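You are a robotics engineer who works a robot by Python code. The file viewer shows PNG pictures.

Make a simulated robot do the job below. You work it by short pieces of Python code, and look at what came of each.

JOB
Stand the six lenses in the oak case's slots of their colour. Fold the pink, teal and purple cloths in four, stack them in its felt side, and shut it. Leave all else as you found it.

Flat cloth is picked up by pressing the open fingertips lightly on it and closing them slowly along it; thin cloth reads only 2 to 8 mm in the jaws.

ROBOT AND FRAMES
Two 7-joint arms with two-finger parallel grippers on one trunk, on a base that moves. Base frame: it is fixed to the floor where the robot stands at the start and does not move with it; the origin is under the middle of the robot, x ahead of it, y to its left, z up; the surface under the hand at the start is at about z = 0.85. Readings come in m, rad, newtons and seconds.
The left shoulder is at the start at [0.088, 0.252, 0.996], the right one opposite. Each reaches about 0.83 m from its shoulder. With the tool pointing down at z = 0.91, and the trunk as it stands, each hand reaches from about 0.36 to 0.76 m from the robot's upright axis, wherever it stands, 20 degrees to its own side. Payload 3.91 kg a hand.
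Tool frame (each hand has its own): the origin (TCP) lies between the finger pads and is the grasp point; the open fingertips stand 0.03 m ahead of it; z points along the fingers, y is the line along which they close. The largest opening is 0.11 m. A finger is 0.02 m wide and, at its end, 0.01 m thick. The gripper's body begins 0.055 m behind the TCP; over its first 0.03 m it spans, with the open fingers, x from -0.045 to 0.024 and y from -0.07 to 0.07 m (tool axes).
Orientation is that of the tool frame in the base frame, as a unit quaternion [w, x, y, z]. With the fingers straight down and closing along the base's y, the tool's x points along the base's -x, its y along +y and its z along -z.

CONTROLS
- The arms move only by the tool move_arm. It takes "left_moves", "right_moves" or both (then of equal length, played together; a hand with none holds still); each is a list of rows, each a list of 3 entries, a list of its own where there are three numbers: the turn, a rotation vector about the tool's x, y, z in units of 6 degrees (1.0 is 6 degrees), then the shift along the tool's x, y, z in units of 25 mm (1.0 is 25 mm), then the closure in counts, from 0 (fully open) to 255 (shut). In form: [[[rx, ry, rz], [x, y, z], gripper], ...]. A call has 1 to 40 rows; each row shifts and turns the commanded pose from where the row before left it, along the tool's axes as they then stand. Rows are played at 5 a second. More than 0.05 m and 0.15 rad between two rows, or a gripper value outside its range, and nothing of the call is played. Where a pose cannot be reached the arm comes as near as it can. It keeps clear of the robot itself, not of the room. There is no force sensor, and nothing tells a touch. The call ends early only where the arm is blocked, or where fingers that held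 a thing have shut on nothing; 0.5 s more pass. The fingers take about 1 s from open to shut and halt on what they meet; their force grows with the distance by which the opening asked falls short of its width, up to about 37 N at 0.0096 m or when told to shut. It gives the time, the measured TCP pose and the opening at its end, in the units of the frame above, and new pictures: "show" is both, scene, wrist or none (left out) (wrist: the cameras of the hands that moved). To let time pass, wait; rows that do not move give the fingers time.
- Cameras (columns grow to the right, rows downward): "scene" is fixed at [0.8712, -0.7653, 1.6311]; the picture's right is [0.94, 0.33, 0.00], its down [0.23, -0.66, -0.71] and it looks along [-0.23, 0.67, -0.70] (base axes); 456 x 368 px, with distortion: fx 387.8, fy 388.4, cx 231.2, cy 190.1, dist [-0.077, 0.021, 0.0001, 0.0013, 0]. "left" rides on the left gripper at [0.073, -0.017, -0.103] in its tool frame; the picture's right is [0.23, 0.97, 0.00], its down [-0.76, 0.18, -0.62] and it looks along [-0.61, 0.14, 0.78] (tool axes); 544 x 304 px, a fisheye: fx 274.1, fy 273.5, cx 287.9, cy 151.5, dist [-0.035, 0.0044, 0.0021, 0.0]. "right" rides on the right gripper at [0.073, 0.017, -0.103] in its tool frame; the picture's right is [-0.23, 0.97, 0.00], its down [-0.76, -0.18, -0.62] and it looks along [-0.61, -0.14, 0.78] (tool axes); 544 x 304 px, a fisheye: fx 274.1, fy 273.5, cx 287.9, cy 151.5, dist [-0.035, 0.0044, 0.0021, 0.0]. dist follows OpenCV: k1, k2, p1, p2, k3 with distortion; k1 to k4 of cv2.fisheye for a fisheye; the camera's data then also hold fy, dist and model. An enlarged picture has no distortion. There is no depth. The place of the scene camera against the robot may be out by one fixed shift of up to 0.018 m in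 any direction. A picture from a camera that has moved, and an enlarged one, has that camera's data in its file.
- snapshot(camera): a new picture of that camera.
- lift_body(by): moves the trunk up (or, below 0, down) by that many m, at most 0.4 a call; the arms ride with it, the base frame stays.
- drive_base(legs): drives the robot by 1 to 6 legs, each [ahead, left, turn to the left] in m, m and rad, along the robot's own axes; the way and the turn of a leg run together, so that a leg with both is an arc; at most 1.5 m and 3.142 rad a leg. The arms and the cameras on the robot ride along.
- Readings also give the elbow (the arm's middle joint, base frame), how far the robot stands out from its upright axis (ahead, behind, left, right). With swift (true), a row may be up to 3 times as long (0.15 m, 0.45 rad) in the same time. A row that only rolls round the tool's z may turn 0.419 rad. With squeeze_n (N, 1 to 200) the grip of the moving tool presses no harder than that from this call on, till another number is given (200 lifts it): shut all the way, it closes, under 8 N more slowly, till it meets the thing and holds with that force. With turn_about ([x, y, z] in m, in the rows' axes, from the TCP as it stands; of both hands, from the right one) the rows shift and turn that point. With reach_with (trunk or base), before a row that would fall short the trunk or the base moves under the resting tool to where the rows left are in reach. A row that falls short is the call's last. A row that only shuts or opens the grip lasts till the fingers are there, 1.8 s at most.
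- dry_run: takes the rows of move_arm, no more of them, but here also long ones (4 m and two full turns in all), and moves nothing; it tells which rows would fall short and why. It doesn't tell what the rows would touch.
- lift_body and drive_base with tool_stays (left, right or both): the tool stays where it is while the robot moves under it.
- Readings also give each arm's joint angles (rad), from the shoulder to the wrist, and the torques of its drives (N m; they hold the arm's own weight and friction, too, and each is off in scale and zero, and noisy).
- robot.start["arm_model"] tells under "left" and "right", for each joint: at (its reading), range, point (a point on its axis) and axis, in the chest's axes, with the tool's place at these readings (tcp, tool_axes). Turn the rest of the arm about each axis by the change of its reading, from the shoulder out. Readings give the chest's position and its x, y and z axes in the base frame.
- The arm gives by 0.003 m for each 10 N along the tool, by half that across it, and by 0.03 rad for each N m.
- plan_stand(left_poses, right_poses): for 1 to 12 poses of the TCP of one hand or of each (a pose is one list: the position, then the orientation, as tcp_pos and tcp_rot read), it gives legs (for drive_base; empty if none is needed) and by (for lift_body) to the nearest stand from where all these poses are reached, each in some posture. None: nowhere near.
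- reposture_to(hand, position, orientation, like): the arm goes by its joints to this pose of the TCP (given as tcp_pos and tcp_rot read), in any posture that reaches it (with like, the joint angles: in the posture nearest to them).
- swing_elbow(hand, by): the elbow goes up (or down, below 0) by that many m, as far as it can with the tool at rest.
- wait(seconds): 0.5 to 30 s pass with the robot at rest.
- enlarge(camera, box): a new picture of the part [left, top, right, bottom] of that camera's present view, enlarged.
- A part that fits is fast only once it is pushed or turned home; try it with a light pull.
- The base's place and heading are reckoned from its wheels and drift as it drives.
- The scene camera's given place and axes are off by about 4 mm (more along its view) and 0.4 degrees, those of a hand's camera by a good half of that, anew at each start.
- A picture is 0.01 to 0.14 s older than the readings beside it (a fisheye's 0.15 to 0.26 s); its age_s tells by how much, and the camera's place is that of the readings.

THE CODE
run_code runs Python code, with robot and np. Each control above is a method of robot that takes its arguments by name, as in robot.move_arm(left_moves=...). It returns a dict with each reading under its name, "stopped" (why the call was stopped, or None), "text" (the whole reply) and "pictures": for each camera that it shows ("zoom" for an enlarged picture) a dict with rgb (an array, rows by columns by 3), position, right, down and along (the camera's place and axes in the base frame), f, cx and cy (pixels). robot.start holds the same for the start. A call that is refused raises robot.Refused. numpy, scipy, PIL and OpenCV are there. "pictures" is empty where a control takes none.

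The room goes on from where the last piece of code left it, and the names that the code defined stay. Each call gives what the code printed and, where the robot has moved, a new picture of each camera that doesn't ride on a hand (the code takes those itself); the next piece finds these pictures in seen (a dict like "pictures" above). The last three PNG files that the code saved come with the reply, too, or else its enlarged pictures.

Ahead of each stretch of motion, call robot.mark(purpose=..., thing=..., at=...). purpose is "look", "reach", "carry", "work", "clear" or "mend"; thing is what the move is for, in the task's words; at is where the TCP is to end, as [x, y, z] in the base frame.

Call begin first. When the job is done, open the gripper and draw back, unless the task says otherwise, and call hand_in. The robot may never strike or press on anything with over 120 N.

Request:
begin()

```text
The code runs in /workdir/runs/start0.
t: 0.0
left_tcp_pos: [0.4691, 0.0048, 1.1494]
left_tcp_rot: [-0.001, 0.0, 1.0, 0.003]
left_grip_width: 0.1099
left_joint angles: [2.89, 0.099, -1.503, 1.154, -0.96, 1.948, -1.944]
left_joint torques: [15.46, 2.39, 5.05, -1.41, 0.1, -0.08, 0.11]
left_elbow: [0.344, 0.2551, 1.2111]
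right_tcp_pos: [0.4045, -0.3868, 1.1295]
right_tcp_rot: [-0.003, 0.003, 1.0, -0.001]
right_grip_width: 0.1099
right_joint angles: [0.611, 2.368, 0.405, 1.681, 2.421, -1.756, 0.377]
right_joint torques: [8.51, 10.82, 5.28, -5.21, -0.01, -0.19, -0.09]
right_elbow: [0.1201, -0.476, 1.2422]
trunk travel left (down, up): [-0.255, 0.259]
robot x, y, heading: [0.0012, -0.0013, 0.002]
stands out: [0.52, 0.32, 0.32, 0.56]
chest position: [0.0724, 0.0, 1.0082]
chest axes: [[0.8097, 0.0, -0.5868], [0.0, 1.0, 0.0], [0.5868, 0.0, 0.8097]]
at 0 s; pictures: scene
```

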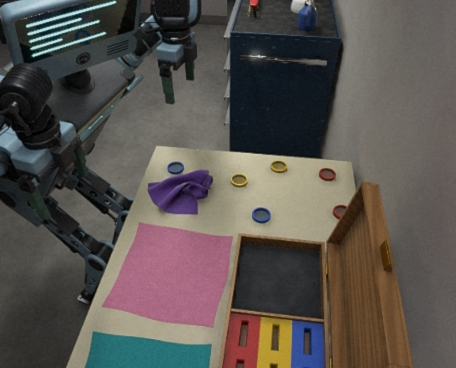

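```python
import json, os
print(os.getcwd())
s=robot.start
for k,v in s.items():
    if k not in('pictures',): print(k, v)
for k,v in s['pictures'].items():
    print(k,{a:b for a,b in v.items() if a!='rgb'})
from PIL import Image
P={}
for c in ['scene','left','right']:
    r=robot.snapshot(camera=c)
    P[c]=r['pictures'][c]
    print(c,{a:b for a,b in P[c].items() if a!='rgb'})
    im=Image.fromarray(P[c]['rgb']); im.resize((im.width*2,im.height*2),Image.LANCZOS).save(f'{c}0.png')
```

```text
/workdir/runs/start0
stopped None
text t: 0.0
left_tcp_pos: [0.4691, 0.0048, 1.1494]
left_tcp_rot: [-0.001, 0.0, 1.0, 0.003]
left_grip_width: 0.1099
left_joint angles: [2.89, 0.099, -1.503, 1.154, -0.96, 1.948, -1.944]
left_joint torques: [15.46, 2.39, 5.05, -1.41, 0.1, -0.08, 0.11]
left_elbow: [0.344, 0.2551, 1.2111]
right_tcp_pos: [0.4045, -0.3868, 1.1295]
right_tcp_rot: [-0.003, 0.003, 1.0, -0.001]
right_grip_width: 0.1099
right_joint angles: [0.611, 2.368, 0.405, 1.681, 2.421, -1.756, 0.377]
right_joint torques: [8.51, 10.82, 5.28, -5.21, -0.01, -0.19, -0.09]
right_elbow: [0.1201, -0.476, 1.2422]
trunk travel left (down, up): [-0.255, 0.259]
robot x, y, heading: [0.0012, -0.0013, 0.002]
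stands out: [0.52, 0.32, 0.32, 0.56]
chest position: [0.0724, 0.0, 1.0082]
chest axes: [[0.8097, 0.0, -0.5868], [0.0, 1.0, 0.0], [0.5868, 0.0, 0.8097]]
t 0.0
left_tcp_pos [0.4691, 0.0048, 1.1494]
left_tcp_rot [-0.001, 0.0, 1.0, 0.003]
left_grip_width 0.1099
left_joint angles [2.89, 0.099, -1.503, 1.154, -0.96, 1.948, -1.944]
left_joint torques [15.46, 2.39, 5.05, -1.41, 0.1, -0.08, 0.11]
left_elbow [0.344, 0.2551, 1.2111]
right_tcp_pos [0.4045, -0.3868, 1.1295]
right_tcp_rot [-0.003, 0.003, 1.0, -0.001]
right_grip_width 0.1099
right_joint angles [0.611, 2.368, 0.405, 1.681, 2.421, -1.756, 0.377]
right_joint torques [8.51, 10.82, 5.28, -5.21, -0.01, -0.19, -0.09]
right_elbow [0.1201, -0.476, 1.2422]
trunk travel left (down, up) [-0.255, 0.259]
robot x, y, heading [0.0012, -0.0013, 0.002]
stands out [0.52, 0.32, 0.32, 0.56]
chest position [0.0724, 0.0, 1.0082]
chest axes [[0.8097, 0.0, -0.5868], [0.0, 1.0, 0.0], [0.5868, 0.0, 0.8097]]
arm_model {'left': {'at': [2.89096, 0.10018, -1.50255, 1.15349, -0.96028, 1.94831, -1.94499], 'range': [[-1.15192, 2.96706], [-0.40143, 2.56563], [-2.56563, 2.56563], [0.03491, 2.51327], [-2.86234, 2.86234], [-2.00713, 2.00713], [-3.00197, 3.00197]], 'point': [[0.02, 0.182, 0.0], [0.02, 0.252, 0.0], [0.0446, 0.262, 0.0962], [0.1009, 0.2555, 0.3242], [0.1143, 0.1851, 0.3979], [0.1273, 0.004, 0.5012], [0.1595, 0.0042, 0.4566]], 'axis': [[0.0, -1.0, 0.0], [-0.9688, 0.0, 0.2479], [-0.2467, -0.1, -0.9639], [0.9682, -0.0678, -0.2408], [-0.0623, 0.8669, -0.4945], [0.7535, 0.3657, 0.5463], [-0.5854, -0.0048, 0.8107]], 'slides': [False, False, False, False, False, False, False], 'tcp': [0.2385, 0.0049, 0.3471], 'tool_axes': [[-0.8107, -0.0003, -0.5854], [-0.0031, 1.0, 0.0038], [0.5854, 0.0048, -0.8107]]}, 'right': {'at': [0.61017, 2.36806, 0.40474, 1.68128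, 2.4213, -1.75598, 0.37682], 'range': [[-1.15192, 2.96706], [-0.40143, 2.56563], [-2.56563, 2.56563], [0.03491, 2.51327], [-2.86234, 2.86234], [-2.00713, 2.00713], [-3.00197, 3.00197]], 'point': [[0.02, -0.182, 0.0], [0.02, -0.252, 0.0], [-0.0209, -0.3217, 0.0585], [-0.0986, -0.476, 0.2177], [-0.0462, -0.4608, 0.3048], [0.0869, -0.3863, 0.4475], [0.119, -0.3864, 0.4028]], 'axis': [[0.0, -1.0, 0.0], [-0.8196, 0.0, -0.573], [-0.41, -0.6986, 0.5864], [-0.6907, 0.6577, 0.3006], [0.6372, 0.357, 0.683], [0.2936, -0.9318, 0.2132], [0.5831, -0.0021, -0.8124]], 'slides': [False, False, False, False, False, False, False], 'tcp': [0.1977, -0.3867, 0.2931], 'tool_axes': [[-0.8124, 0.0055, -0.5831], [0.0057, 1.0, 0.0015], [0.5831, -0.0021, -0.8124]]}}
scene {'position': array([ 0.8712, -0.7653,  1.6311]), 'right': array([0.9446, 0.3283, 0.    ]), 'down': array([ 0.2297, -0.661 , -0.7144]), 'along': array([-0.2345,  0.6748, -0.6998]), 'f': 387.8, 'cx': 231.2, 'cy': 190.1, 'fy': 388.4, 'dist': array([-0.077 ,  0.021 ,  0.0001,  0.0013,  0.    ]), 'model': 'radial', 'age_s': 0.029}
right {'position': array([ 0.3316, -0.3695,  1.2329]), 'right': array([ 0.2328,  0.9726, -0.0033]), 'down': array([ 0.7631, -0.1806,  0.6205]), 'along': array([ 0.6029, -0.1469, -0.7841]), 'f': 274.1, 'cx': 287.9, 'cy': 151.5, 'fy': 273.5, 'dist': array([-0.035 ,  0.0044,  0.0021,  0.    ]), 'model': 'fisheye', 'age_s': 0.19}
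left {'position': array([ 0.3961, -0.0123,  1.2511]), 'right': array([-0.2275,  0.9738,  0.0049]), 'down': array([0.7624, 0.175 , 0.6231]), 'along': array([ 0.6059,  0.1455, -0.7822]), 'f': 274.1, 'cx': 287.9, 'cy': 151.5, 'fy': 273.5, 'dist': array([-0.035 ,  0.0044,  0.0021,  0.    ]), 'model': 'fisheye', 'age_s': 0.218}
scene {'position': array([ 0.8712, -0.7653,  1.6311]), 'right': array([0.9446, 0.3283, 0.    ]), 'down': array([ 0.2297, -0.661 , -0.7144]), 'along': array([-0.2345,  0.6748, -0.6998]), 'f': 387.8, 'cx': 231.2, 'cy': 190.1, 'fy': 388.4, 'dist': array([-0.077 ,  0.021 ,  0.0001,  0.0013,  0.    ]), 'model': 'radial', 'age_s': 0.029}
left {'position': array([ 0.3961, -0.0123,  1.2511]), 'right': array([-0.2275,  0.9738,  0.0049]), 'down': array([0.7624, 0.175 , 0.6231]), 'along': array([ 0.6059,  0.1455, -0.7822]), 'f': 274.1, 'cx': 287.9, 'cy': 151.5, 'fy': 273.5, 'dist': array([-0.035 ,  0.0044,  0.0021,  0.    ]), 'model': 'fisheye', 'age_s': 0.218}
right {'position': array([ 0.3316, -0.3695,  1.2329]), 'right': array([ 0.2328,  0.9726, -0.0033]), 'down': array([ 0.7631, -0.1806,  0.6205]), 'along': array([ 0.6029, -0.1469, -0.7841]), 'f': 274.1, 'cx': 287.9, 'cy': 151.5, 'fy': 273.5, 'dist': array([-0.035 ,  0.0044,  0.0021,  0.    ]), 'model': 'fisheye', 'age_s': 0.19}
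at 0 s; pictures: scene0.png, left0.png, right0.png
```

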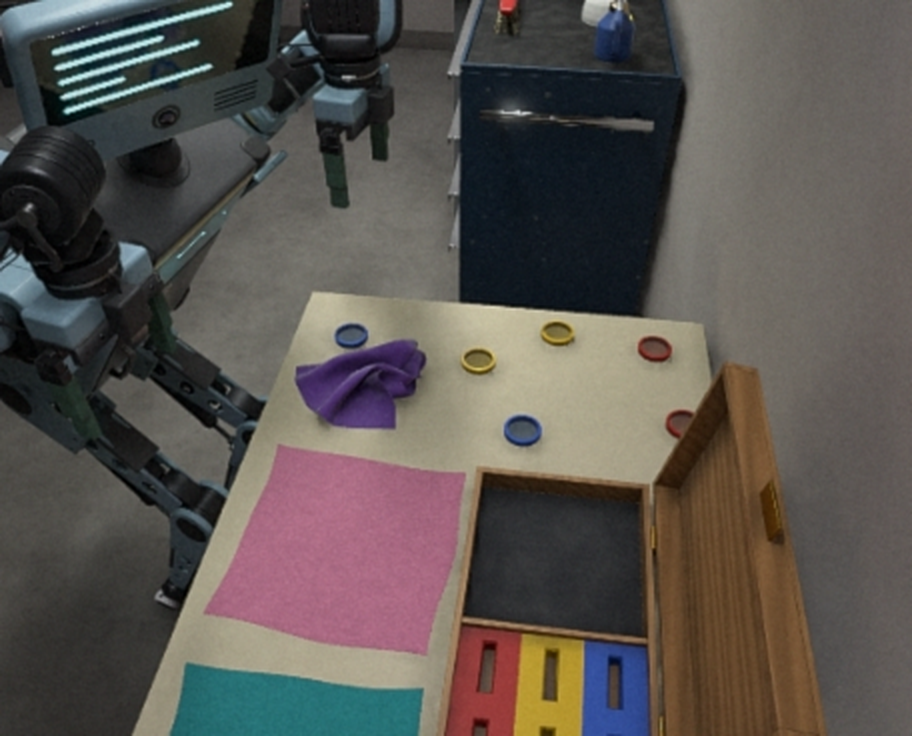

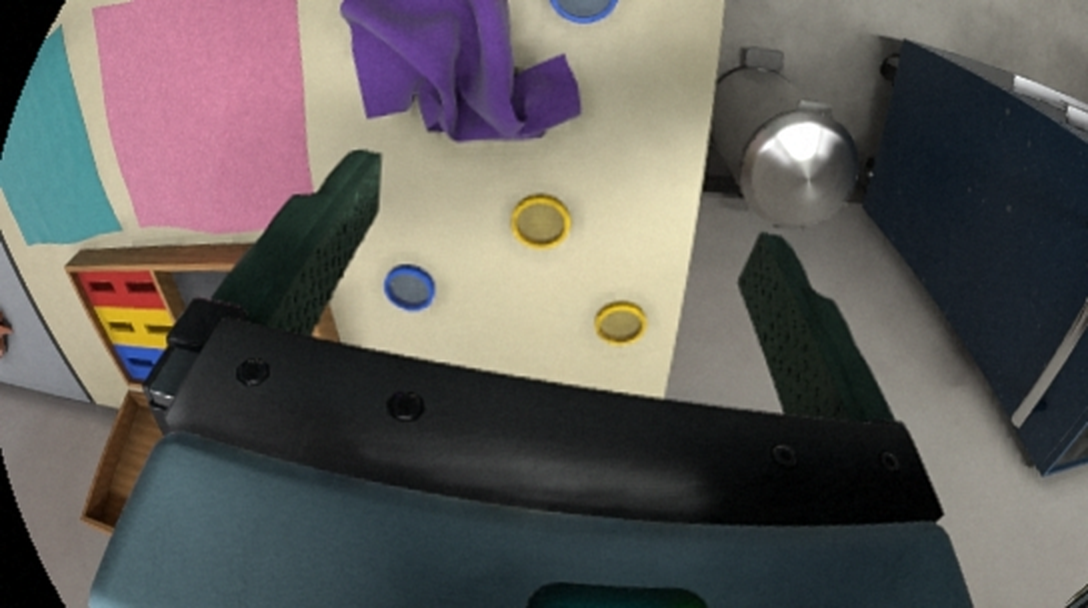

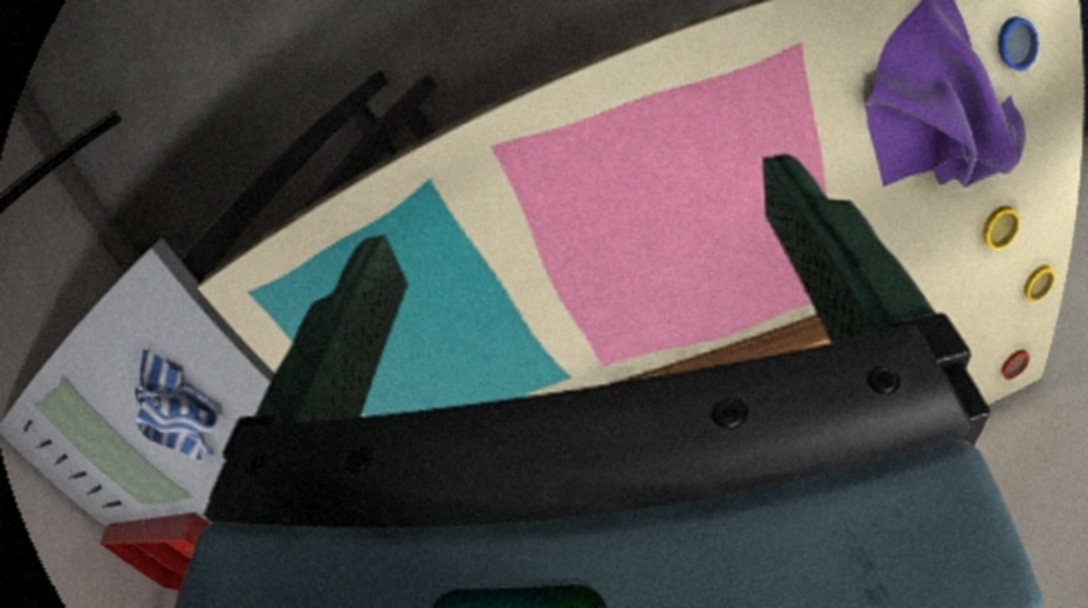

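```python
helpers = r'''
import numpy as np, cv2
from PIL import Image, ImageDraw
from scipy.spatial.transform import Rotation as Rot
def camK(c): return np.array([[c['f'],0,c['cx']],[0,c.get('fy',c['f']),c['cy']],[0,0,1.]])
def camR(c): return np.stack([c['right'],c['down'],c['along']],1)
def proj(c,X):
    X=np.atleast_2d(np.array(X,float)); q=(X-c['position'])@camR(c)
    m=c.get('model',None); K=camK(c); d=c.get('dist',None)
    if m=='fisheye':
        r=np.hypot(q[:,0],q[:,1]); th=np.arctan2(r,q[:,2])
        td=th*(1+d[0]*th**2+d[1]*th**4+d[2]*th**6+d[3]*th**8)
        s=td/np.maximum(r,1e-9); x=q[:,0]*s; y=q[:,1]*s
    else:
        x=q[:,0]/q[:,2]; y=q[:,1]/q[:,2]
        if d is not None and np.any(d):
            r2=x*x+y*y; k=1+d[0]*r2+d[1]*r2**2+d[4]*r2**3
            x,y=x*k+2*d[2]*x*y+d[3]*(r2+2*x*x), y*k+d[2]*(r2+2*y*y)+2*d[3]*x*y
    return np.stack([K[0,0]*x+K[0,2],K[1,1]*y+K[1,2]],1)
def ray(c,uv):
    uv=np.atleast_2d(np.array(uv,float)); K=camK(c); m=c.get('model',None); d=c.get('dist',None)
    x=(uv[:,0]-K[0,2])/K[0,0]; y=(uv[:,1]-K[1,2])/K[1,1]
    if m=='fisheye':
        td=np.hypot(x,y); th=td.copy()
        for _ in range(30): th=td/(1+d[0]*th**2+d[1]*th**4+d[2]*th**6+d[3]*th**8)
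        s=np.sin(th)/np.maximum(td,1e-9); q=np.stack([x*s,y*s,np.cos(th)],1)
    else:
        if d is not None and np.any(d):
            p=cv2.undistortPoints(uv.reshape(-1,1,2),K,np.array(d)).reshape(-1,2); x,y=p[:,0],p[:,1]
        q=np.stack([x,y,np.ones_like(x)],1); q/=np.linalg.norm(q,axis=1)[:,None]
    return q@camR(c).T
def hit(c,uv,z):
    r=ray(c,uv); t=(z-c['position'][2])/r[:,2]
    return c['position']+r*t[:,None]
def tri(obs):
    A=np.zeros((3,3)); b=np.zeros(3); L=[]
    for c,uv in obs:
        r=ray(c,uv)[0]; M=np.eye(3)-np.outer(r,r); A+=M; b+=M@c['position']; L.append((M,c['position']))
    X=np.linalg.solve(A,b)
    return X,[round(float(np.linalg.norm(M@(X-p))),4) for M,p in L]
def ortho(c,z,xr,yr,res=0.001,grid=0.05,name=None):
    # picture: up = +x, left = +y
    xs=np.arange(xr[1],xr[0],-res); ys=np.arange(yr[1],yr[0],-res)
    XX,YY=np.meshgrid(xs,ys,indexing='ij')
    uv=proj(c,np.stack([XX.ravel(),YY.ravel(),np.full(XX.size,z)],1))
    o=cv2.remap(c['rgb'],uv[:,0].reshape(XX.shape).astype('f4'),uv[:,1].reshape(XX.shape).astype('f4'),cv2.INTER_CUBIC)
    if name:
        im=Image.fromarray(o); dr=ImageDraw.Draw(im,'RGBA')
        if grid:
            for x in np.arange(np.ceil(xr[0]/grid)*grid,xr[1],grid):
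                r=(xr[1]-x)/res; dr.line([(0,r),(im.width,r)],fill=(255,255,255,70)); dr.text((2,r),f'{x:.2f}',fill=(255,255,0,255))
            for y in np.arange(np.ceil(yr[0]/grid)*grid,yr[1],grid):
                q=(yr[1]-y)/res; dr.line([(q,0),(q,im.height)],fill=(255,255,255,70)); dr.text((q,2),f'{y:.2f}',fill=(255,255,0,255))
        im.save(name)
    return o
def save(c,name,k=2):
    im=Image.fromarray(c['rgb']); im.resize((int(im.width*k),int(im.height*k)),Image.LANCZOS).save(name)
np.set_printoptions(precision=4,suppress=True,linewidth=150)
'''
open('helpers.py','w').write(helpers); exec(helpers)
def zoom(cam,box,name=None):
    r=robot.enlarge(camera=cam,box=list(box)); c=r['pictures']['zoom']
    if name: Image.fromarray(c['rgb']).save(name)
    return c
Z1=zoom('scene',[140,135,260,230],'z1.png')
Z2=zoom('scene',[240,140,380,240],'z2.png')
Z3=zoom('scene',[210,220,420,368],'z3.png')
for z in (Z1,Z2,Z3): print(z['rgb'].shape,{a:b for a,b in z.items() if a!='rgb'})
```

```text
(373, 456, 3) {'position': array([ 0.8712, -0.7653,  1.6311]), 'right': array([0.9446, 0.3283, 0.    ]), 'down': array([ 0.2297, -0.661 , -0.7144]), 'along': array([-0.2345,  0.6748, -0.6998]), 'f': 1465.3, 'cx': 346.8, 'cy': 215.0, 'age_s': 0.029}
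(373, 456, 3) {'position': array([ 0.8712, -0.7653,  1.6311]), 'right': array([0.9446, 0.3283, 0.    ]), 'down': array([ 0.2297, -0.661 , -0.7144]), 'along': array([-0.2345,  0.6748, -0.6998]), 'f': 1248.5, 'cx': -28.4, 'cy': 186.4, 'age_s': 0.029}
(373, 456, 3) {'position': array([ 0.8712, -0.7653,  1.6311]), 'right': array([0.9446, 0.3283, 0.    ]), 'down': array([ 0.2297, -0.661 , -0.7144]), 'along': array([-0.2345,  0.6748, -0.6998]), 'f': 818.2, 'cx': 45.6, 'cy': -38.6, 'age_s': 0.029}
at 0 s; pictures: z1.png, z2.png, z3.png
```

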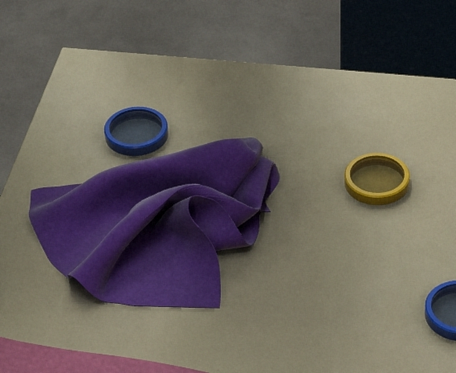

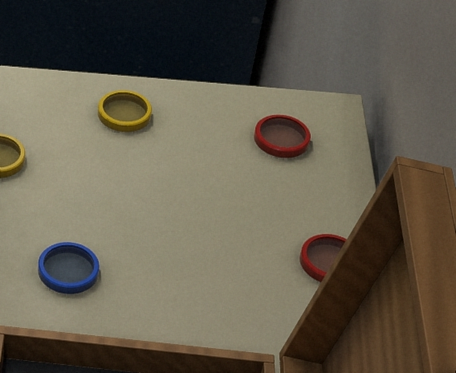

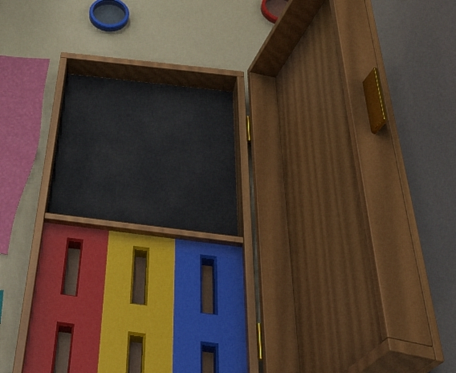

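```python
S,L,R=P['scene'],P['left'],P['right']
print('yellow1',tri([(S,[239,180]),(L,[270.5,110.5]),(R,[500.5,114])]))
print('yellow2',tri([(S,[278.7,166]),(L,[310.5,161]),(R,[520,141.5])]))
print('blue2',tri([(S,[261.3,214.5]),(L,[204.7,143.5])]))
print('blue1',tri([(S,[175.7,167.3]),(R,[509,21.5])]))
print('pink c',tri([(S,[139.5,222.5]),(R,[401,22])]))
print('pink c',tri([(S,[102.5,306.5]),(R,[246.5,73]),(L,[48,4])]))
print('pink c',tri([(S,[214,326.5]),(R,[302,183]),(L,[70,113])]))
print('teal c',tri([(S,[93,331.5]),(R,[215.5,89.5]),(L,[31,13])]))
print('teal c',tri([(S,[211.5,344.5]),(R,[285,188.5]),(L,[60.5,115])]))
ortho(S,0.85,(0.25,1.05),(-0.8,0.3),res=0.00125,name='oS.png');ortho(L,0.85,(0.25,1.05),(-0.8,0.3),res=0.00125,name='oL.png');_=ortho(R,0.85,(0.25,1.05),(-0.9,0.3),res=0.00125,name='oR.png')
```

```text
yellow1 (array([0.6243, 0.0107, 0.86  ]), [0.0104, 0.0034, 0.0119])
yellow2 (array([0.7173, 0.1073, 0.859 ]), [0.0119, 0.0037, 0.0115])
blue2 (array([ 0.7172, -0.0901,  0.8627]), [0.0045, 0.0045])
blue1 (array([ 0.4316, -0.0089,  0.8706]), [0.01, 0.01])
pink c (array([ 0.428 , -0.2264,  0.8665]), [0.0051, 0.0051])
pink c (array([ 0.4639, -0.4596,  0.8499]), [0.0045, 0.0069, 0.0066])
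pink c (array([ 0.7096, -0.4245,  0.8516]), [0.0071, 0.008, 0.0028])
teal c (array([ 0.4772, -0.5169,  0.8514]), [0.0039, 0.0052, 0.0062])
teal c (array([ 0.7192, -0.4616,  0.8502]), [0.0059, 0.0078, 0.0027])
at 0 s; pictures: oS.png, oL.png, oR.png
```

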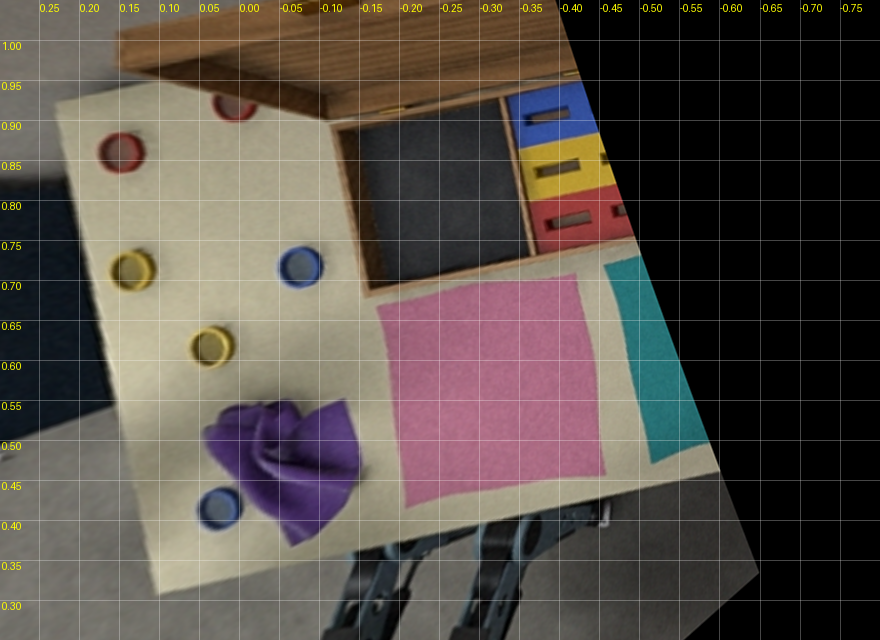

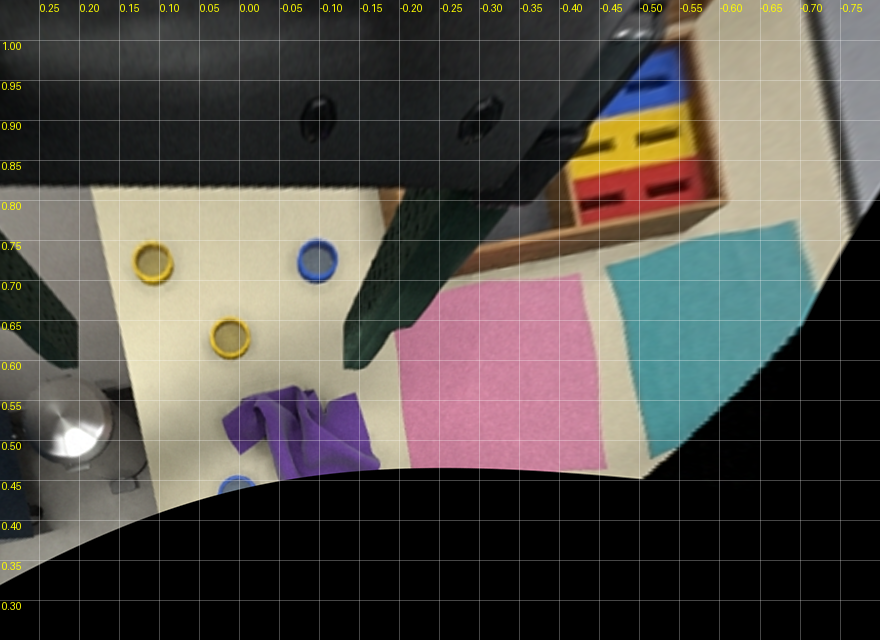

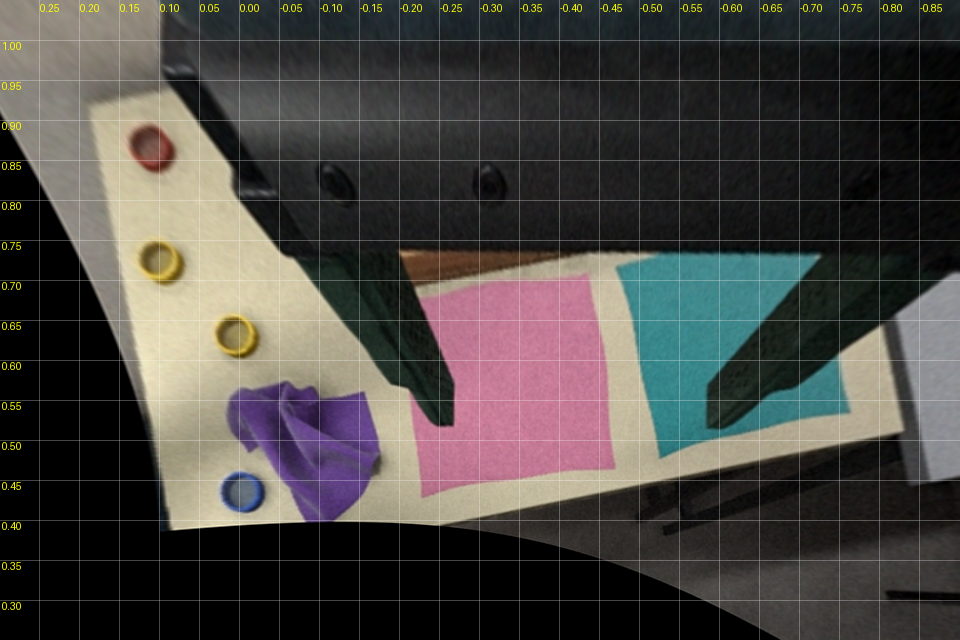

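```python
ZL1=zoom('left',[180,80,340,185],'zl1.png')
ZL2=zoom('left',[20,105,110,215],'zl2.png')
ZL3=zoom('left',[160,0,320,85],'zl3.png')
for z in (ZL1,ZL2,ZL3): print(z['rgb'].shape,{a:b for a,b in z.items() if a!='rgb'})
```

```text
(544, 544, 3) {'position': array([ 0.3961, -0.0123,  1.2511]), 'right': array([-0.2275,  0.9738,  0.0049]), 'down': array([0.7624, 0.175 , 0.6231]), 'along': array([ 0.6059,  0.1455, -0.7822]), 'f': 866.6, 'cx': 372.3, 'cy': 338.9, 'age_s': 0.218}
(544, 544, 3) {'position': array([ 0.3961, -0.0123,  1.2511]), 'right': array([-0.2275,  0.9738,  0.0049]), 'down': array([0.7624, 0.175 , 0.6231]), 'along': array([ 0.6059,  0.1455, -0.7822]), 'f': 627.4, 'cx': 1029.4, 'cy': 237.4, 'age_s': 0.218}
(544, 544, 3) {'position': array([ 0.3961, -0.0123,  1.2511]), 'right': array([-0.2275,  0.9738,  0.0049]), 'down': array([0.7624, 0.175 , 0.6231]), 'along': array([ 0.6059,  0.1455, -0.7822]), 'f': 757.2, 'cx': 442.7, 'cy': 629.4, 'age_s': 0.218}
at 0 s; pictures: zl1.png, zl2.png, zl3.png
```

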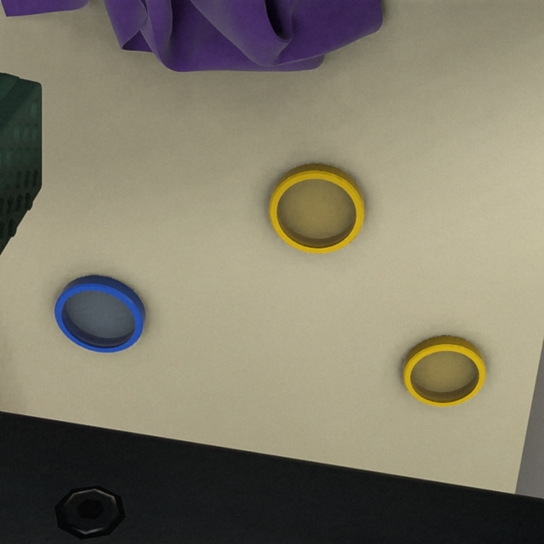

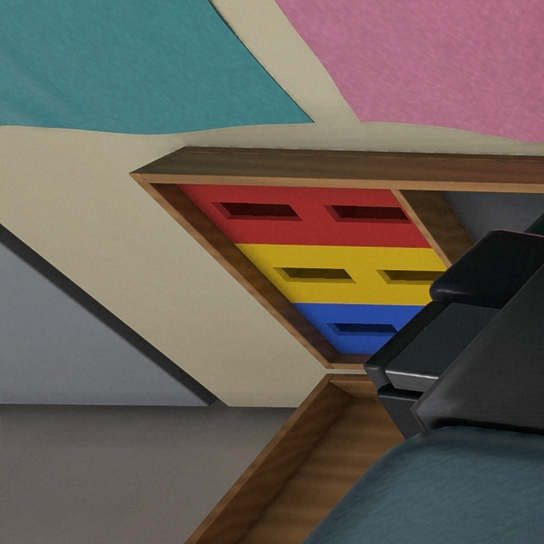

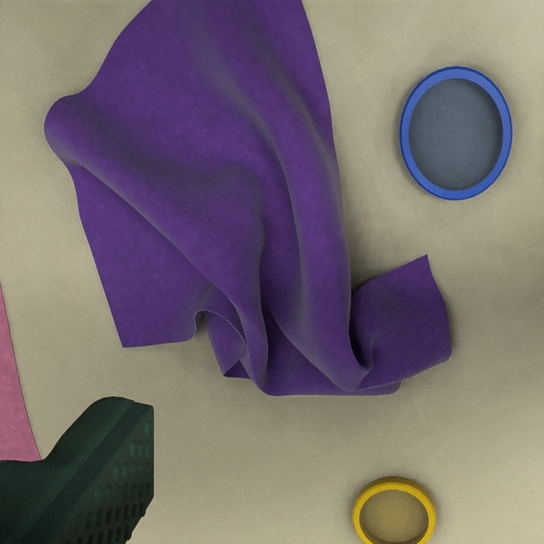

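```python
ZR1=zoom('right',[470,90,540,200],'zr1.png')
ZR2=zoom('right',[390,0,530,105],'zr2.png')
ZR3=zoom('right',[200,60,330,200],'zr3.png')
for z in (ZR1,ZR2,ZR3): print(z['rgb'].shape,{a:b for a,b in z.items() if a in('f','cx','cy')})
```

```text
(544, 544, 3) {'f': 865.2, 'cx': -692.2, 'cy': 305.3}
(544, 544, 3) {'f': 463.1, 'cx': -184.2, 'cy': 542.0}
(544, 544, 3) {'f': 987.7, 'cx': 364.2, 'cy': 359.4}
at 0 s; pictures: zr1.png, zr2.png, zr3.png
```

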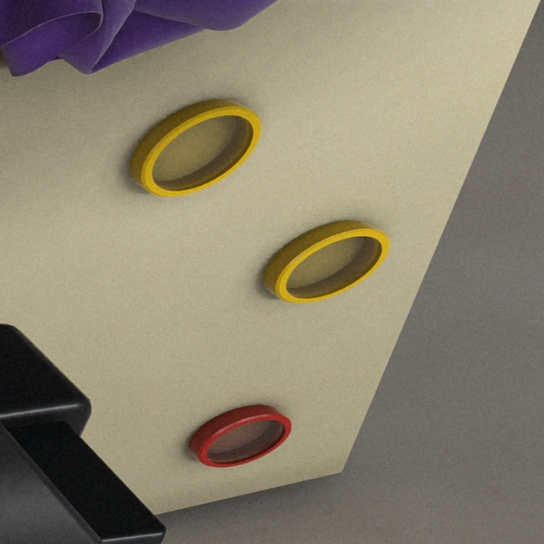

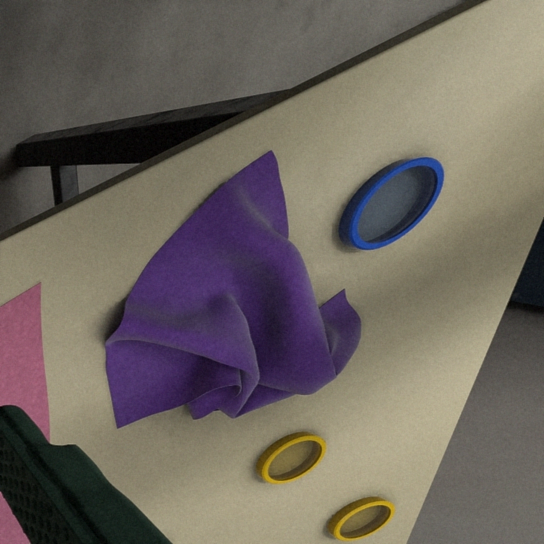

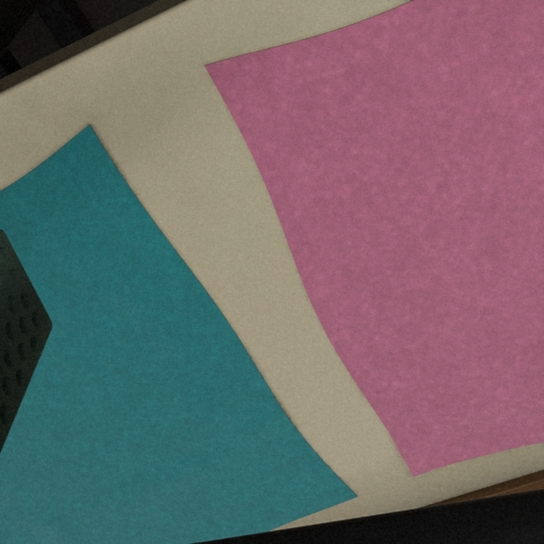

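```python
Z4=zoom('scene',[80,210,250,360],'z4.png')
Z5=zoom('scene',[215,295,335,368],'z5.png')
Z6=zoom('scene',[310,170,420,290],'z6.png')
for z in (Z4,Z5,Z6): print(z['rgb'].shape,{a:b for a,b in z.items() if a in('f','cx','cy')})
```

```text
(373, 456, 3) {'f': 936.2, 'cx': 392.6, 'cy': -48.2}
(373, 456, 3) {'f': 1445.6, 'cx': 61.6, 'cy': -348.0}
(373, 456, 3) {'f': 1180.9, 'cx': -185.8, 'cy': 62.1}
at 0 s; pictures: z4.png, z5.png, z6.png
```

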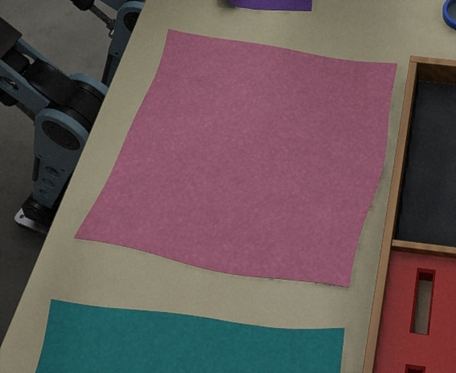

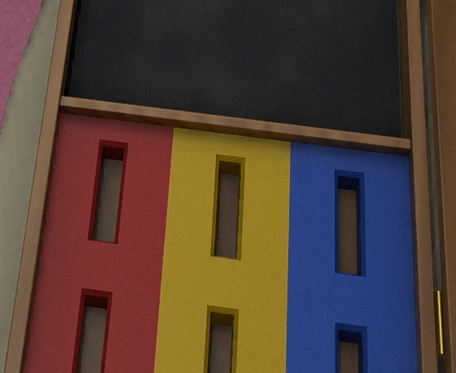

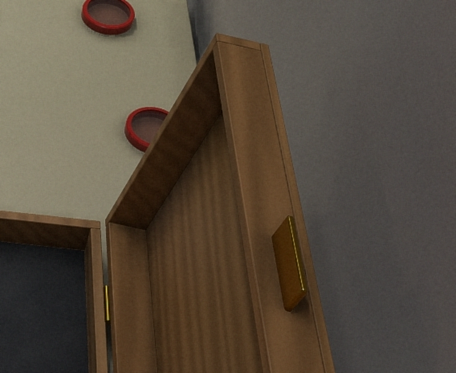

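```python
from scipy.optimize import least_squares
def adj(c,p):
    c=dict(c); Rm=Rot.from_rotvec(p[3:6]).as_matrix()
    c['position']=c['position']+p[:3]
    for k in('right','down','along'): c[k]=Rm@c[k]
    return c
cams={'ZL1':(ZL1,1),'ZL2':(ZL2,1),'ZL3':(ZL3,1),'ZR1':(ZR1,2),'ZR2':(ZR2,2),'ZR3':(ZR3,2),'Z1':(Z1,0),'Z2':(Z2,0),'Z3':(Z3,0),'Z4':(Z4,0),'Z5':(Z5,0),'Z6':(Z6,0)}
pts={
'y1':('lens',{'ZL1':(317,211.5),'ZR1':(201.5,152),'Z1':(378,174.5)}),
'y2':('lens',{'ZL1':(445,375),'ZR1':(332,265.5),'Z2':(125.5,106.5)}),
'b2':('lens',{'ZL1':(100,317.5),'Z2':(69,263)}),
'b1':('lens',{'ZL3':(456.5,133),'ZR2':(397.5,203.5),'Z1':(136,127)}),
'r1':('lens',{'ZR1':(245,440),'Z2':(283,132)}),
'pNR':('tab',{'ZR3':(205,65),'Z4':(75,238)}),
'pFR':('tab',{'ZR3':(415,476),'Z4':(349.5,286.5),'ZL2':(360,122)}),
'tNL':('tab',{'ZR3':(91,124),'Z4':(51,299)}),
'tFL':('tab',{'ZR3':(358,496),'Z4':(345,328),'ZL2':(315,122.5)}),
'pNL':('tab',{'ZR2':(41,282),'Z4':(168.5,29.5)}),
'uA':(None,{'ZL3':(123,347),'ZR2':(117.5,428),'Z1':(220,308)}),
'uB':(None,{'ZR2':(273,150.5),'Z1':(31,189.5)}),
'uC':(None,{'ZL3':(427,255),'ZR2':(344,289)}),
'tabFL':('tab',{'ZR1':(342,471.5),'Z2':(361.5,95)}),
'R1a':('foam',{'ZL2':(325,205),'Z5':(88,240.5)}),
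'R1b':('foam',{'ZL2':(337,221),'Z5':(117,243)}),
'R2a':('foam',{'ZL2':(290,204),'Z5':(81,289)}),
'R2b':('foam',{'ZL2':(302,221),'Z5':(112,291.5)}),
'Y1a':('foam',{'ZL2':(376,269),'Z5':(211,257.5)}),
'Y1b':('foam',{'ZL2':(386,283),'Z5':(241,260)}),
'Y2a':('foam',{'ZL2':(346,268),'Z5':(208,306)}),
'Y2b':('foam',{'ZL2':(356,282),'Z5':(239,308)}),
'B2a':('foam',{'ZL2':(393,323),'Z5':(335,323)}),
'div':(None,{'ZL2':(391,190),'Z5':(60,105)}),
}
names=list(pts); X0=np.array([tri([(cams[k][0],uv) for k,uv in pts[n][1].items()])[0] for n in names])
def res(p):
    cp=p[:18].reshape(3,6); zs=dict(zip(('tab','lens','foam'),p[18:21])); X=p[21:].reshape(-1,3); r=[]
    for n,x in zip(names,X):
        for k,uv in pts[n][1].items():
            c,i=cams[k]; r+=list((proj(adj(c,cp[i]),x)[0]-uv)/1.0)
        if pts[n][0]: r.append((x[2]-zs[pts[n][0]])/0.0007)
    r+=list(cp[0,:3]/0.012)+list(cp[0,3:]/0.006)
    for i in(1,2): r+=list(cp[i,:3]/0.003)+list(cp[i,3:]/0.006)
    return np.array(r)
sol=least_squares(res,np.r_[np.zeros(18),0.85,0.86,0.87,X0.ravel()],loss='soft_l1')
CP=sol.x[:18].reshape(3,6); print(CP, sol.x[18:21], np.sqrt(np.mean(sol.fun**2)))
XB=dict(zip(names,sol.x[21:].reshape(-1,3)))
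for n in names: print(n,XB[n])
```

```text
[[ 0.0019 -0.0051 -0.0168 -0.     -0.0007 -0.0036]
 [ 0.001  -0.0001 -0.0002 -0.0023 -0.0023  0.0002]
 [-0.0011  0.0004  0.0008  0.0033 -0.0027  0.0079]] [0.8455 0.854  0.8703] 0.4580136653492418
y1 [0.6295 0.0129 0.8539]
y2 [0.7229 0.1098 0.8539]
b2 [ 0.726  -0.0953  0.854 ]
b1 [0.432  0.0029 0.8542]
r1 [0.8668 0.1227 0.8541]
pNR [ 0.4679 -0.4668  0.8453]
pFR [ 0.7171 -0.4297  0.8461]
tNL [ 0.4813 -0.5221  0.8455]
tFL [ 0.7264 -0.4638  0.845 ]
pNL [ 0.4288 -0.2206  0.8455]
uA [ 0.5648 -0.1456  0.8454]
uB [ 0.3843 -0.0838  0.8494]
uC [0.4851 0.0011 0.8447]
tabFL [0.9289 0.2113 0.8454]
R1a [ 0.7819 -0.4605  0.8699]
R1b [ 0.7964 -0.4574  0.8704]
R2a [ 0.7864 -0.4853  0.87  ]
R2b [ 0.8015 -0.4822  0.871 ]
Y1a [ 0.8445 -0.4487  0.8702]
Y1b [ 0.8592 -0.4455  0.8708]
Y2a [ 0.8493 -0.4726  0.8699]
Y2b [ 0.864  -0.4693  0.8707]
B2a [ 0.9114 -0.4601  0.8701]
div [ 0.7454 -0.3975  0.8789]
at 0 s; pictures: none, as the robot has not moved
```

```python
aS=lambda c: adj(c,CP[0]); aL=lambda c: adj(c,CP[1]); aR=lambda c: adj(c,CP[2])
ZT=0.8455
e=hit(aS(Z1),[(63,47.5),(0,203)],ZT); print('table NL',e)
e2=hit(aS(Z4),[(0,335)],ZT); d=e2[0]-e[0]; print('table yaw',np.degrees(np.arctan2(d[0],-d[1])))
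e3=hit(aR(R),[(100,143)],ZT); print('table NR',e3)
# slots
sl={'R1':[(101,140),(128,142.5),(117,243),(88,240.5)],'Y1':[(217,154),(245,157),(241,260),(211,257.5)],'B1':[(335,170),(364,172),(366,276),(335,273.5)]}
for k,v in sl.items():
    q=hit(aS(Z5),v,0.8703); print(k,q[:,:2].mean(0),'len',np.linalg.norm(q[0]-q[3]),np.linalg.norm(q[1]-q[2]),'w',np.linalg.norm(q[0]-q[1]),np.linalg.norm(q[2]-q[3]))
sl2={'R2':[(211,202),(290,204),(302,221),(224,219)],'Y2':[(273,267),(346,268),(356,282),(285,281)],'B2':[(326,323),(393,323),(402,334),(335,333)]}
for k,v in sl2.items():
    q=hit(aL(ZL2),v,0.8703); print(k,q[:,:2].mean(0),'len',np.linalg.norm(q[0]-q[1]),'w',np.linalg.norm(q[0]-q[3]))
# case corners
for z in (0.879,0.882,0.885):
    print(z,'NR top',hit(aL(ZL2),[(130,173)],z),'NL top',hit(aS(Z3),[(61.5,52.5)],z),'FL top',hit(aS(Z3),[(243.5,71)],z),'FR top',hit(aL(ZL2),[(330,368)],z))
print('NR bottom',hit(aL(ZL2),[(187,147)],ZT))
# lens diam
q=hit(aL(ZL1),[(269.5,210),(365,213)],0.854); print(np.linalg.norm(q[0]-q[1]))
q=hit(aL(ZL3),[(401,133),(512.5,133)],0.854); print(np.linalg.norm(q[0]-q[1]))
print('r2',hit(aS(Z6),[(152,126)],0.854),hit(aS(Z2),[(329,254)],0.854))
```

```text
table NL [[ 0.3252  0.0853  0.8455]
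 [ 0.3668 -0.1014  0.8455]]
table yaw 11.653579465298339
table NR [[ 0.5175 -0.8252  0.8455]]
R1 [ 0.7838 -0.4316] len 0.05603562724822183 0.05585328176573704 w 0.014790882955319598 0.015087073169017464
Y1 [ 0.8463 -0.4191] len 0.05673692195792319 0.056275319748466265 w 0.015146086714057967 0.01539617981133213
B1 [ 0.9086 -0.4067] len 0.055853898226527185 0.05596802040571204 w 0.015491734012817785 0.01570871156167618
R2 [ 0.8    -0.5121] len 0.05703462150081493 w 0.016027937766333825
Y2 [ 0.8621 -0.499 ] len 0.05783042702685734 w 0.015352816251536904
B2 [ 0.9241 -0.4867] len 0.05803504894036395 w 0.01269881793959623
0.879 NR top [[ 0.7724 -0.5694  0.879 ]] NL top [[ 0.6959 -0.1966  0.879 ]] FL top [[ 0.8987 -0.1552  0.879 ]] FR top [[ 0.9776 -0.5275  0.879 ]]
0.882 NR top [[ 0.7694 -0.5649  0.882 ]] NL top [[ 0.6967 -0.199   0.882 ]] FL top [[ 0.8986 -0.1577  0.882 ]] FR top [[ 0.9729 -0.5233  0.882 ]]
0.885 NR top [[ 0.7664 -0.5604  0.885 ]] NL top [[ 0.6974 -0.2013  0.885 ]] FL top [[ 0.8985 -0.1602  0.885 ]] FR top [[ 0.9682 -0.5192  0.885 ]]
NR bottom [[ 0.77   -0.5641  0.8455]]
0.05005946387553
0.04910151807702834
r2 [[ 0.926  -0.0159  0.854 ]] [[ 0.9262 -0.0159  0.854 ]]
at 0 s; pictures: none, as the robot has not moved
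```

```python
G1=zoom('scene',[130,10,220,110],'g1.png')
G2=zoom('scene',[0,60,130,230],'g2.png')
G3=zoom('left',[110,60,240,180],'g3.png')
```

```text
at 0 s; pictures: g1.png, g2.png, g3.png
```

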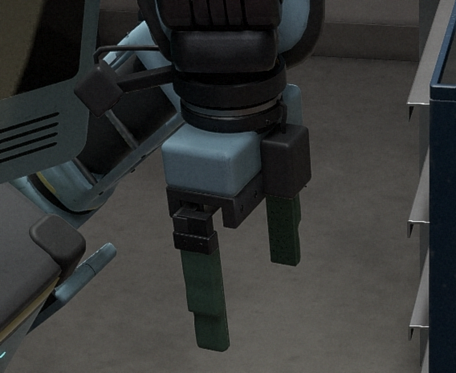

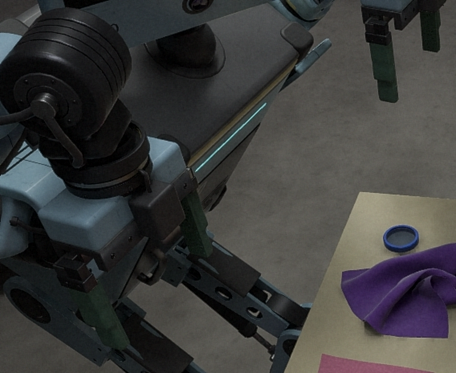

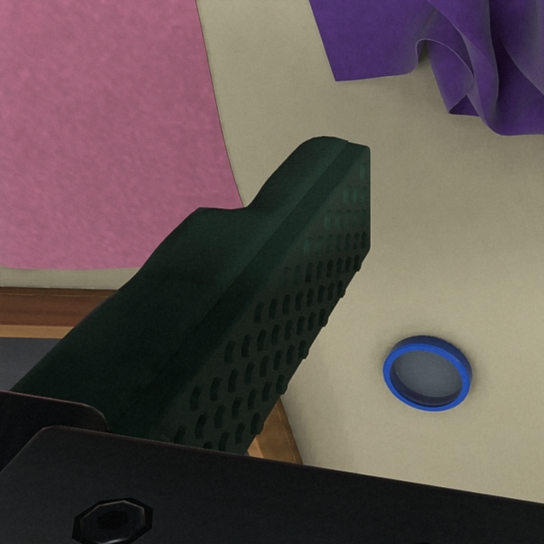

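```python
kin = r'''
def q2R(q): return Rot.from_quat([q[1],q[2],q[3],q[0]]).as_matrix()
def R2q(Rm):
    q=Rot.from_matrix(Rm).as_quat(); return [float(q[3]),float(q[0]),float(q[1]),float(q[2])]
def Rz(d): return Rot.from_euler('z',d,degrees=True).as_matrix()
def Ry(d): return Rot.from_euler('y',d,degrees=True).as_matrix()
def Rx(d): return Rot.from_euler('x',d,degrees=True).as_matrix()
DOWN=np.array([[-1,0,0],[0,1,0],[0,0,-1.]])
YAW=11.3
RT=Rz(YAW)
def W(u,v,z): return RT@np.array([u,v,z],float)
def U(p): return np.array(p,float)@RT
def ori(yaw=0,tilt=0,roll=0):
    # fingers lean by tilt towards heading yaw (table axes); roll 0: camera on the low/near side
    return Rz(YAW+yaw)@Ry(-tilt)@DOWN@Rz(roll)
AM=robot.start['arm_model']
def _rod(a,t):
    K=np.array([[0,-a[2],a[1]],[a[2],0,-a[0]],[-a[1],a[0],0]]); return np.eye(3)+np.sin(t)*K+(1-np.cos(t))*K@K
_AM={h:dict(at=np.array(m['at']),rng=np.array(m['range']),pt=np.array(m['point']),ax=np.array(m['axis'])/np.linalg.norm(m['axis'],axis=1)[:,None],tcp=np.array(m['tcp']),T=Rot.from_matrix(np.array(m['tool_axes']).T).as_matrix()) for h,m in AM.items()}
def fk(h,q,chest):
    m=_AM[h]; cp,cR=chest; Rm=cR.copy(); t=cp.copy(); P_=[];A_=[]
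    for i in range(7):
        p=Rm@m['pt'][i]+t; P_.append(p); A_.append(Rm@m['ax'][i])
        Rm=Rm@_rod(m['ax'][i],q[i]-m['at'][i]); t=p-Rm@m['pt'][i]
    return Rm@m['tcp']+t, Rm@m['T'], np.array(P_), np.array(A_)
def ik(h,q,chest,p,Rm,it=60,null=0.0):
    m=_AM[h]; q=np.array(q,float); lo,hi=m['rng'].T; mid=(lo+hi)/2; half=(hi-lo)/2
    for k in range(it):
        x,Rc,P_,A_=fk(h,q,chest)
        e=np.r_[p-x,0.3*Rot.from_matrix(Rm@Rc.T).as_rotvec()]
        if np.linalg.norm(e)<2e-4 and (null==0 or k>3): break
        J=np.r_[np.cross(A_,x-P_).T,0.3*A_.T]
        s=(q-mid)/half; w=1/(1+30*np.abs(s)**10)
        Jp=(J*w).T@np.linalg.inv((J*w)@J.T+2e-4*np.eye(6))
        dq=Jp@e
        if null and k<it-15: dq+=(np.eye(7)-np.linalg.pinv(J)@J)@(-null*s**5)
        dq*=min(1,0.3/max(1e-9,np.abs(dq).max()))
        q=np.clip(q+dq,lo,hi)
    x,Rc,P_,A_=fk(h,q,chest)
    err=np.linalg.norm(np.r_[p-x,0.3*Rot.from_matrix(Rm@Rc.T).as_rotvec()])
    return q,err,P_[3],np.min(np.minimum(q-lo,hi-q))
def chest_of(r): return np.array(r['chest position']),Rot.from_matrix(np.array(r['chest axes']).T).as_matrix()
'''
open('kin.py','w').write(kin); exec(kin)
st=robot.start; ch0=chest_of(st)
for h in('left','right'):
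    x,Rc,P_,A_=fk(h,st[h+'_joint angles'],ch0); print(x,st[h+'_tcp_pos'],P_[1],P_[3],P_[5])
Rl=q2R(st['left_tcp_rot']); pl=np.array(st['left_tcp_pos'])
print(proj(G3,[pl+Rl@np.array(a) for a in[(0.01,-0.055,0.03),(-0.01,-0.055,0.03),(0.01,-0.065,0.03)]]))
LENS={k:U(XB[k]) for k in('b1','b2','y1','y2','r1')}; LENS['r2']=U([0.926,-0.0159,0.854]); print(LENS)
SL={'R1':U([0.7838,-0.4316,0.87]),'Y1':U([0.8463,-0.4191,0.87]),'B1':U([0.9086,-0.4067,0.87]),'R2':U([0.8,-0.5121,0.87]),'Y2':U([0.8621,-0.499,0.87]),'B2':U([0.9241,-0.4867,0.87])}; print(SL)
def pose(p,Rm): return [float(a) for a in p]+R2q(Rm)
def grasp_pose(l,yaw,al=42):
    Rm=ori(yaw,al,0); a=np.radians(al)
    corner=W(l[0],l[1],ZT+0.001); return corner-Rm@np.array([0.01,0,0.03]),Rm
def place_pose(s,be=48,z=0.887):
    Rm=ori(0,be,180); return W(s[0],s[1],z)-Rm@np.array([0.0073,0,0.027]),Rm
for h in('left','right'):
    ps=[pose(*grasp_pose(l,0 if h=='left' else 30)) for l in LENS.values()]+[pose(*place_pose(s)) for s in SL.values()]
    print(h,robot.plan_stand(**{h+'_poses':ps})['text'])
```

```text
[0.4691 0.0044 1.1486] [0.4691, 0.0048, 1.1494] [0.0886 0.252  0.9965] [0.3446 0.2551 1.2112] [0.4697 0.0033 1.3386]
[ 0.4044 -0.3867  1.1299] [0.4045, -0.3868, 1.1295] [ 0.0886 -0.252   0.9965] [ 0.1201 -0.476   1.2424] [ 0.4051 -0.3863  1.3199]
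[[371.1045 142.0688]
 [371.5145 250.5321]
 [306.1226 128.085 ]]
{'b1': array([ 0.4242, -0.0818,  0.8542]), 'b2': array([ 0.6932, -0.2358,  0.854 ]), 'y1': array([ 0.6199, -0.1107,  0.8539]), 'y2': array([ 0.7304, -0.034 ,  0.8539]), 'r1': array([ 0.874 , -0.0495,  0.8541]), 'r2': array([ 0.9049, -0.197 ,  0.854 ])}
{'R1': array([ 0.684 , -0.5768,  0.87  ]), 'Y1': array([ 0.7478, -0.5768,  0.87  ]), 'B1': array([ 0.8113, -0.5769,  0.87  ]), 'R2': array([ 0.6841, -0.6589,  0.87  ]), 'Y2': array([ 0.7476, -0.6583,  0.87  ]), 'B2': array([ 0.8108, -0.6583,  0.87  ])}
left legs: [[0.3, -0.525, 0.0]]
by: 0.1
right legs: [[0.225, -0.225, 0.0], [0.0, 0.0, 1.047]]
by: 0.2
at 0 s; pictures: scene
```

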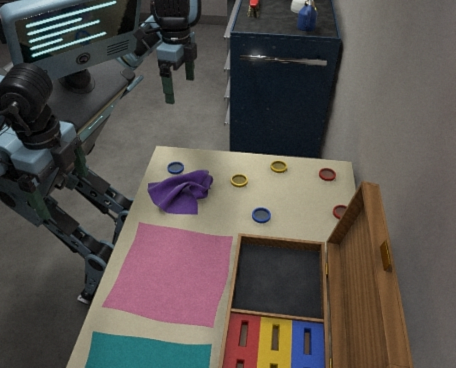

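```python
G4=zoom('scene',[0,130,160,340],'g4.png')
G5=zoom('right',[60,0,280,150],'g5.png')
print(proj(S,[[0,0,0],[0,-0.2,0],[0,0.2,0],[-0.3,0,0],[0,0,0.3],[0,0,0.6]]))
```

```text
[[113.6736 284.7328]
 [ 90.9546 320.5824]
 [133.719  253.2393]
 [ 62.8464 267.1423]
 [ 98.6127 247.0358]
 [ 79.5073 198.253 ]]
at 0 s; pictures: g4.png, g5.png
```

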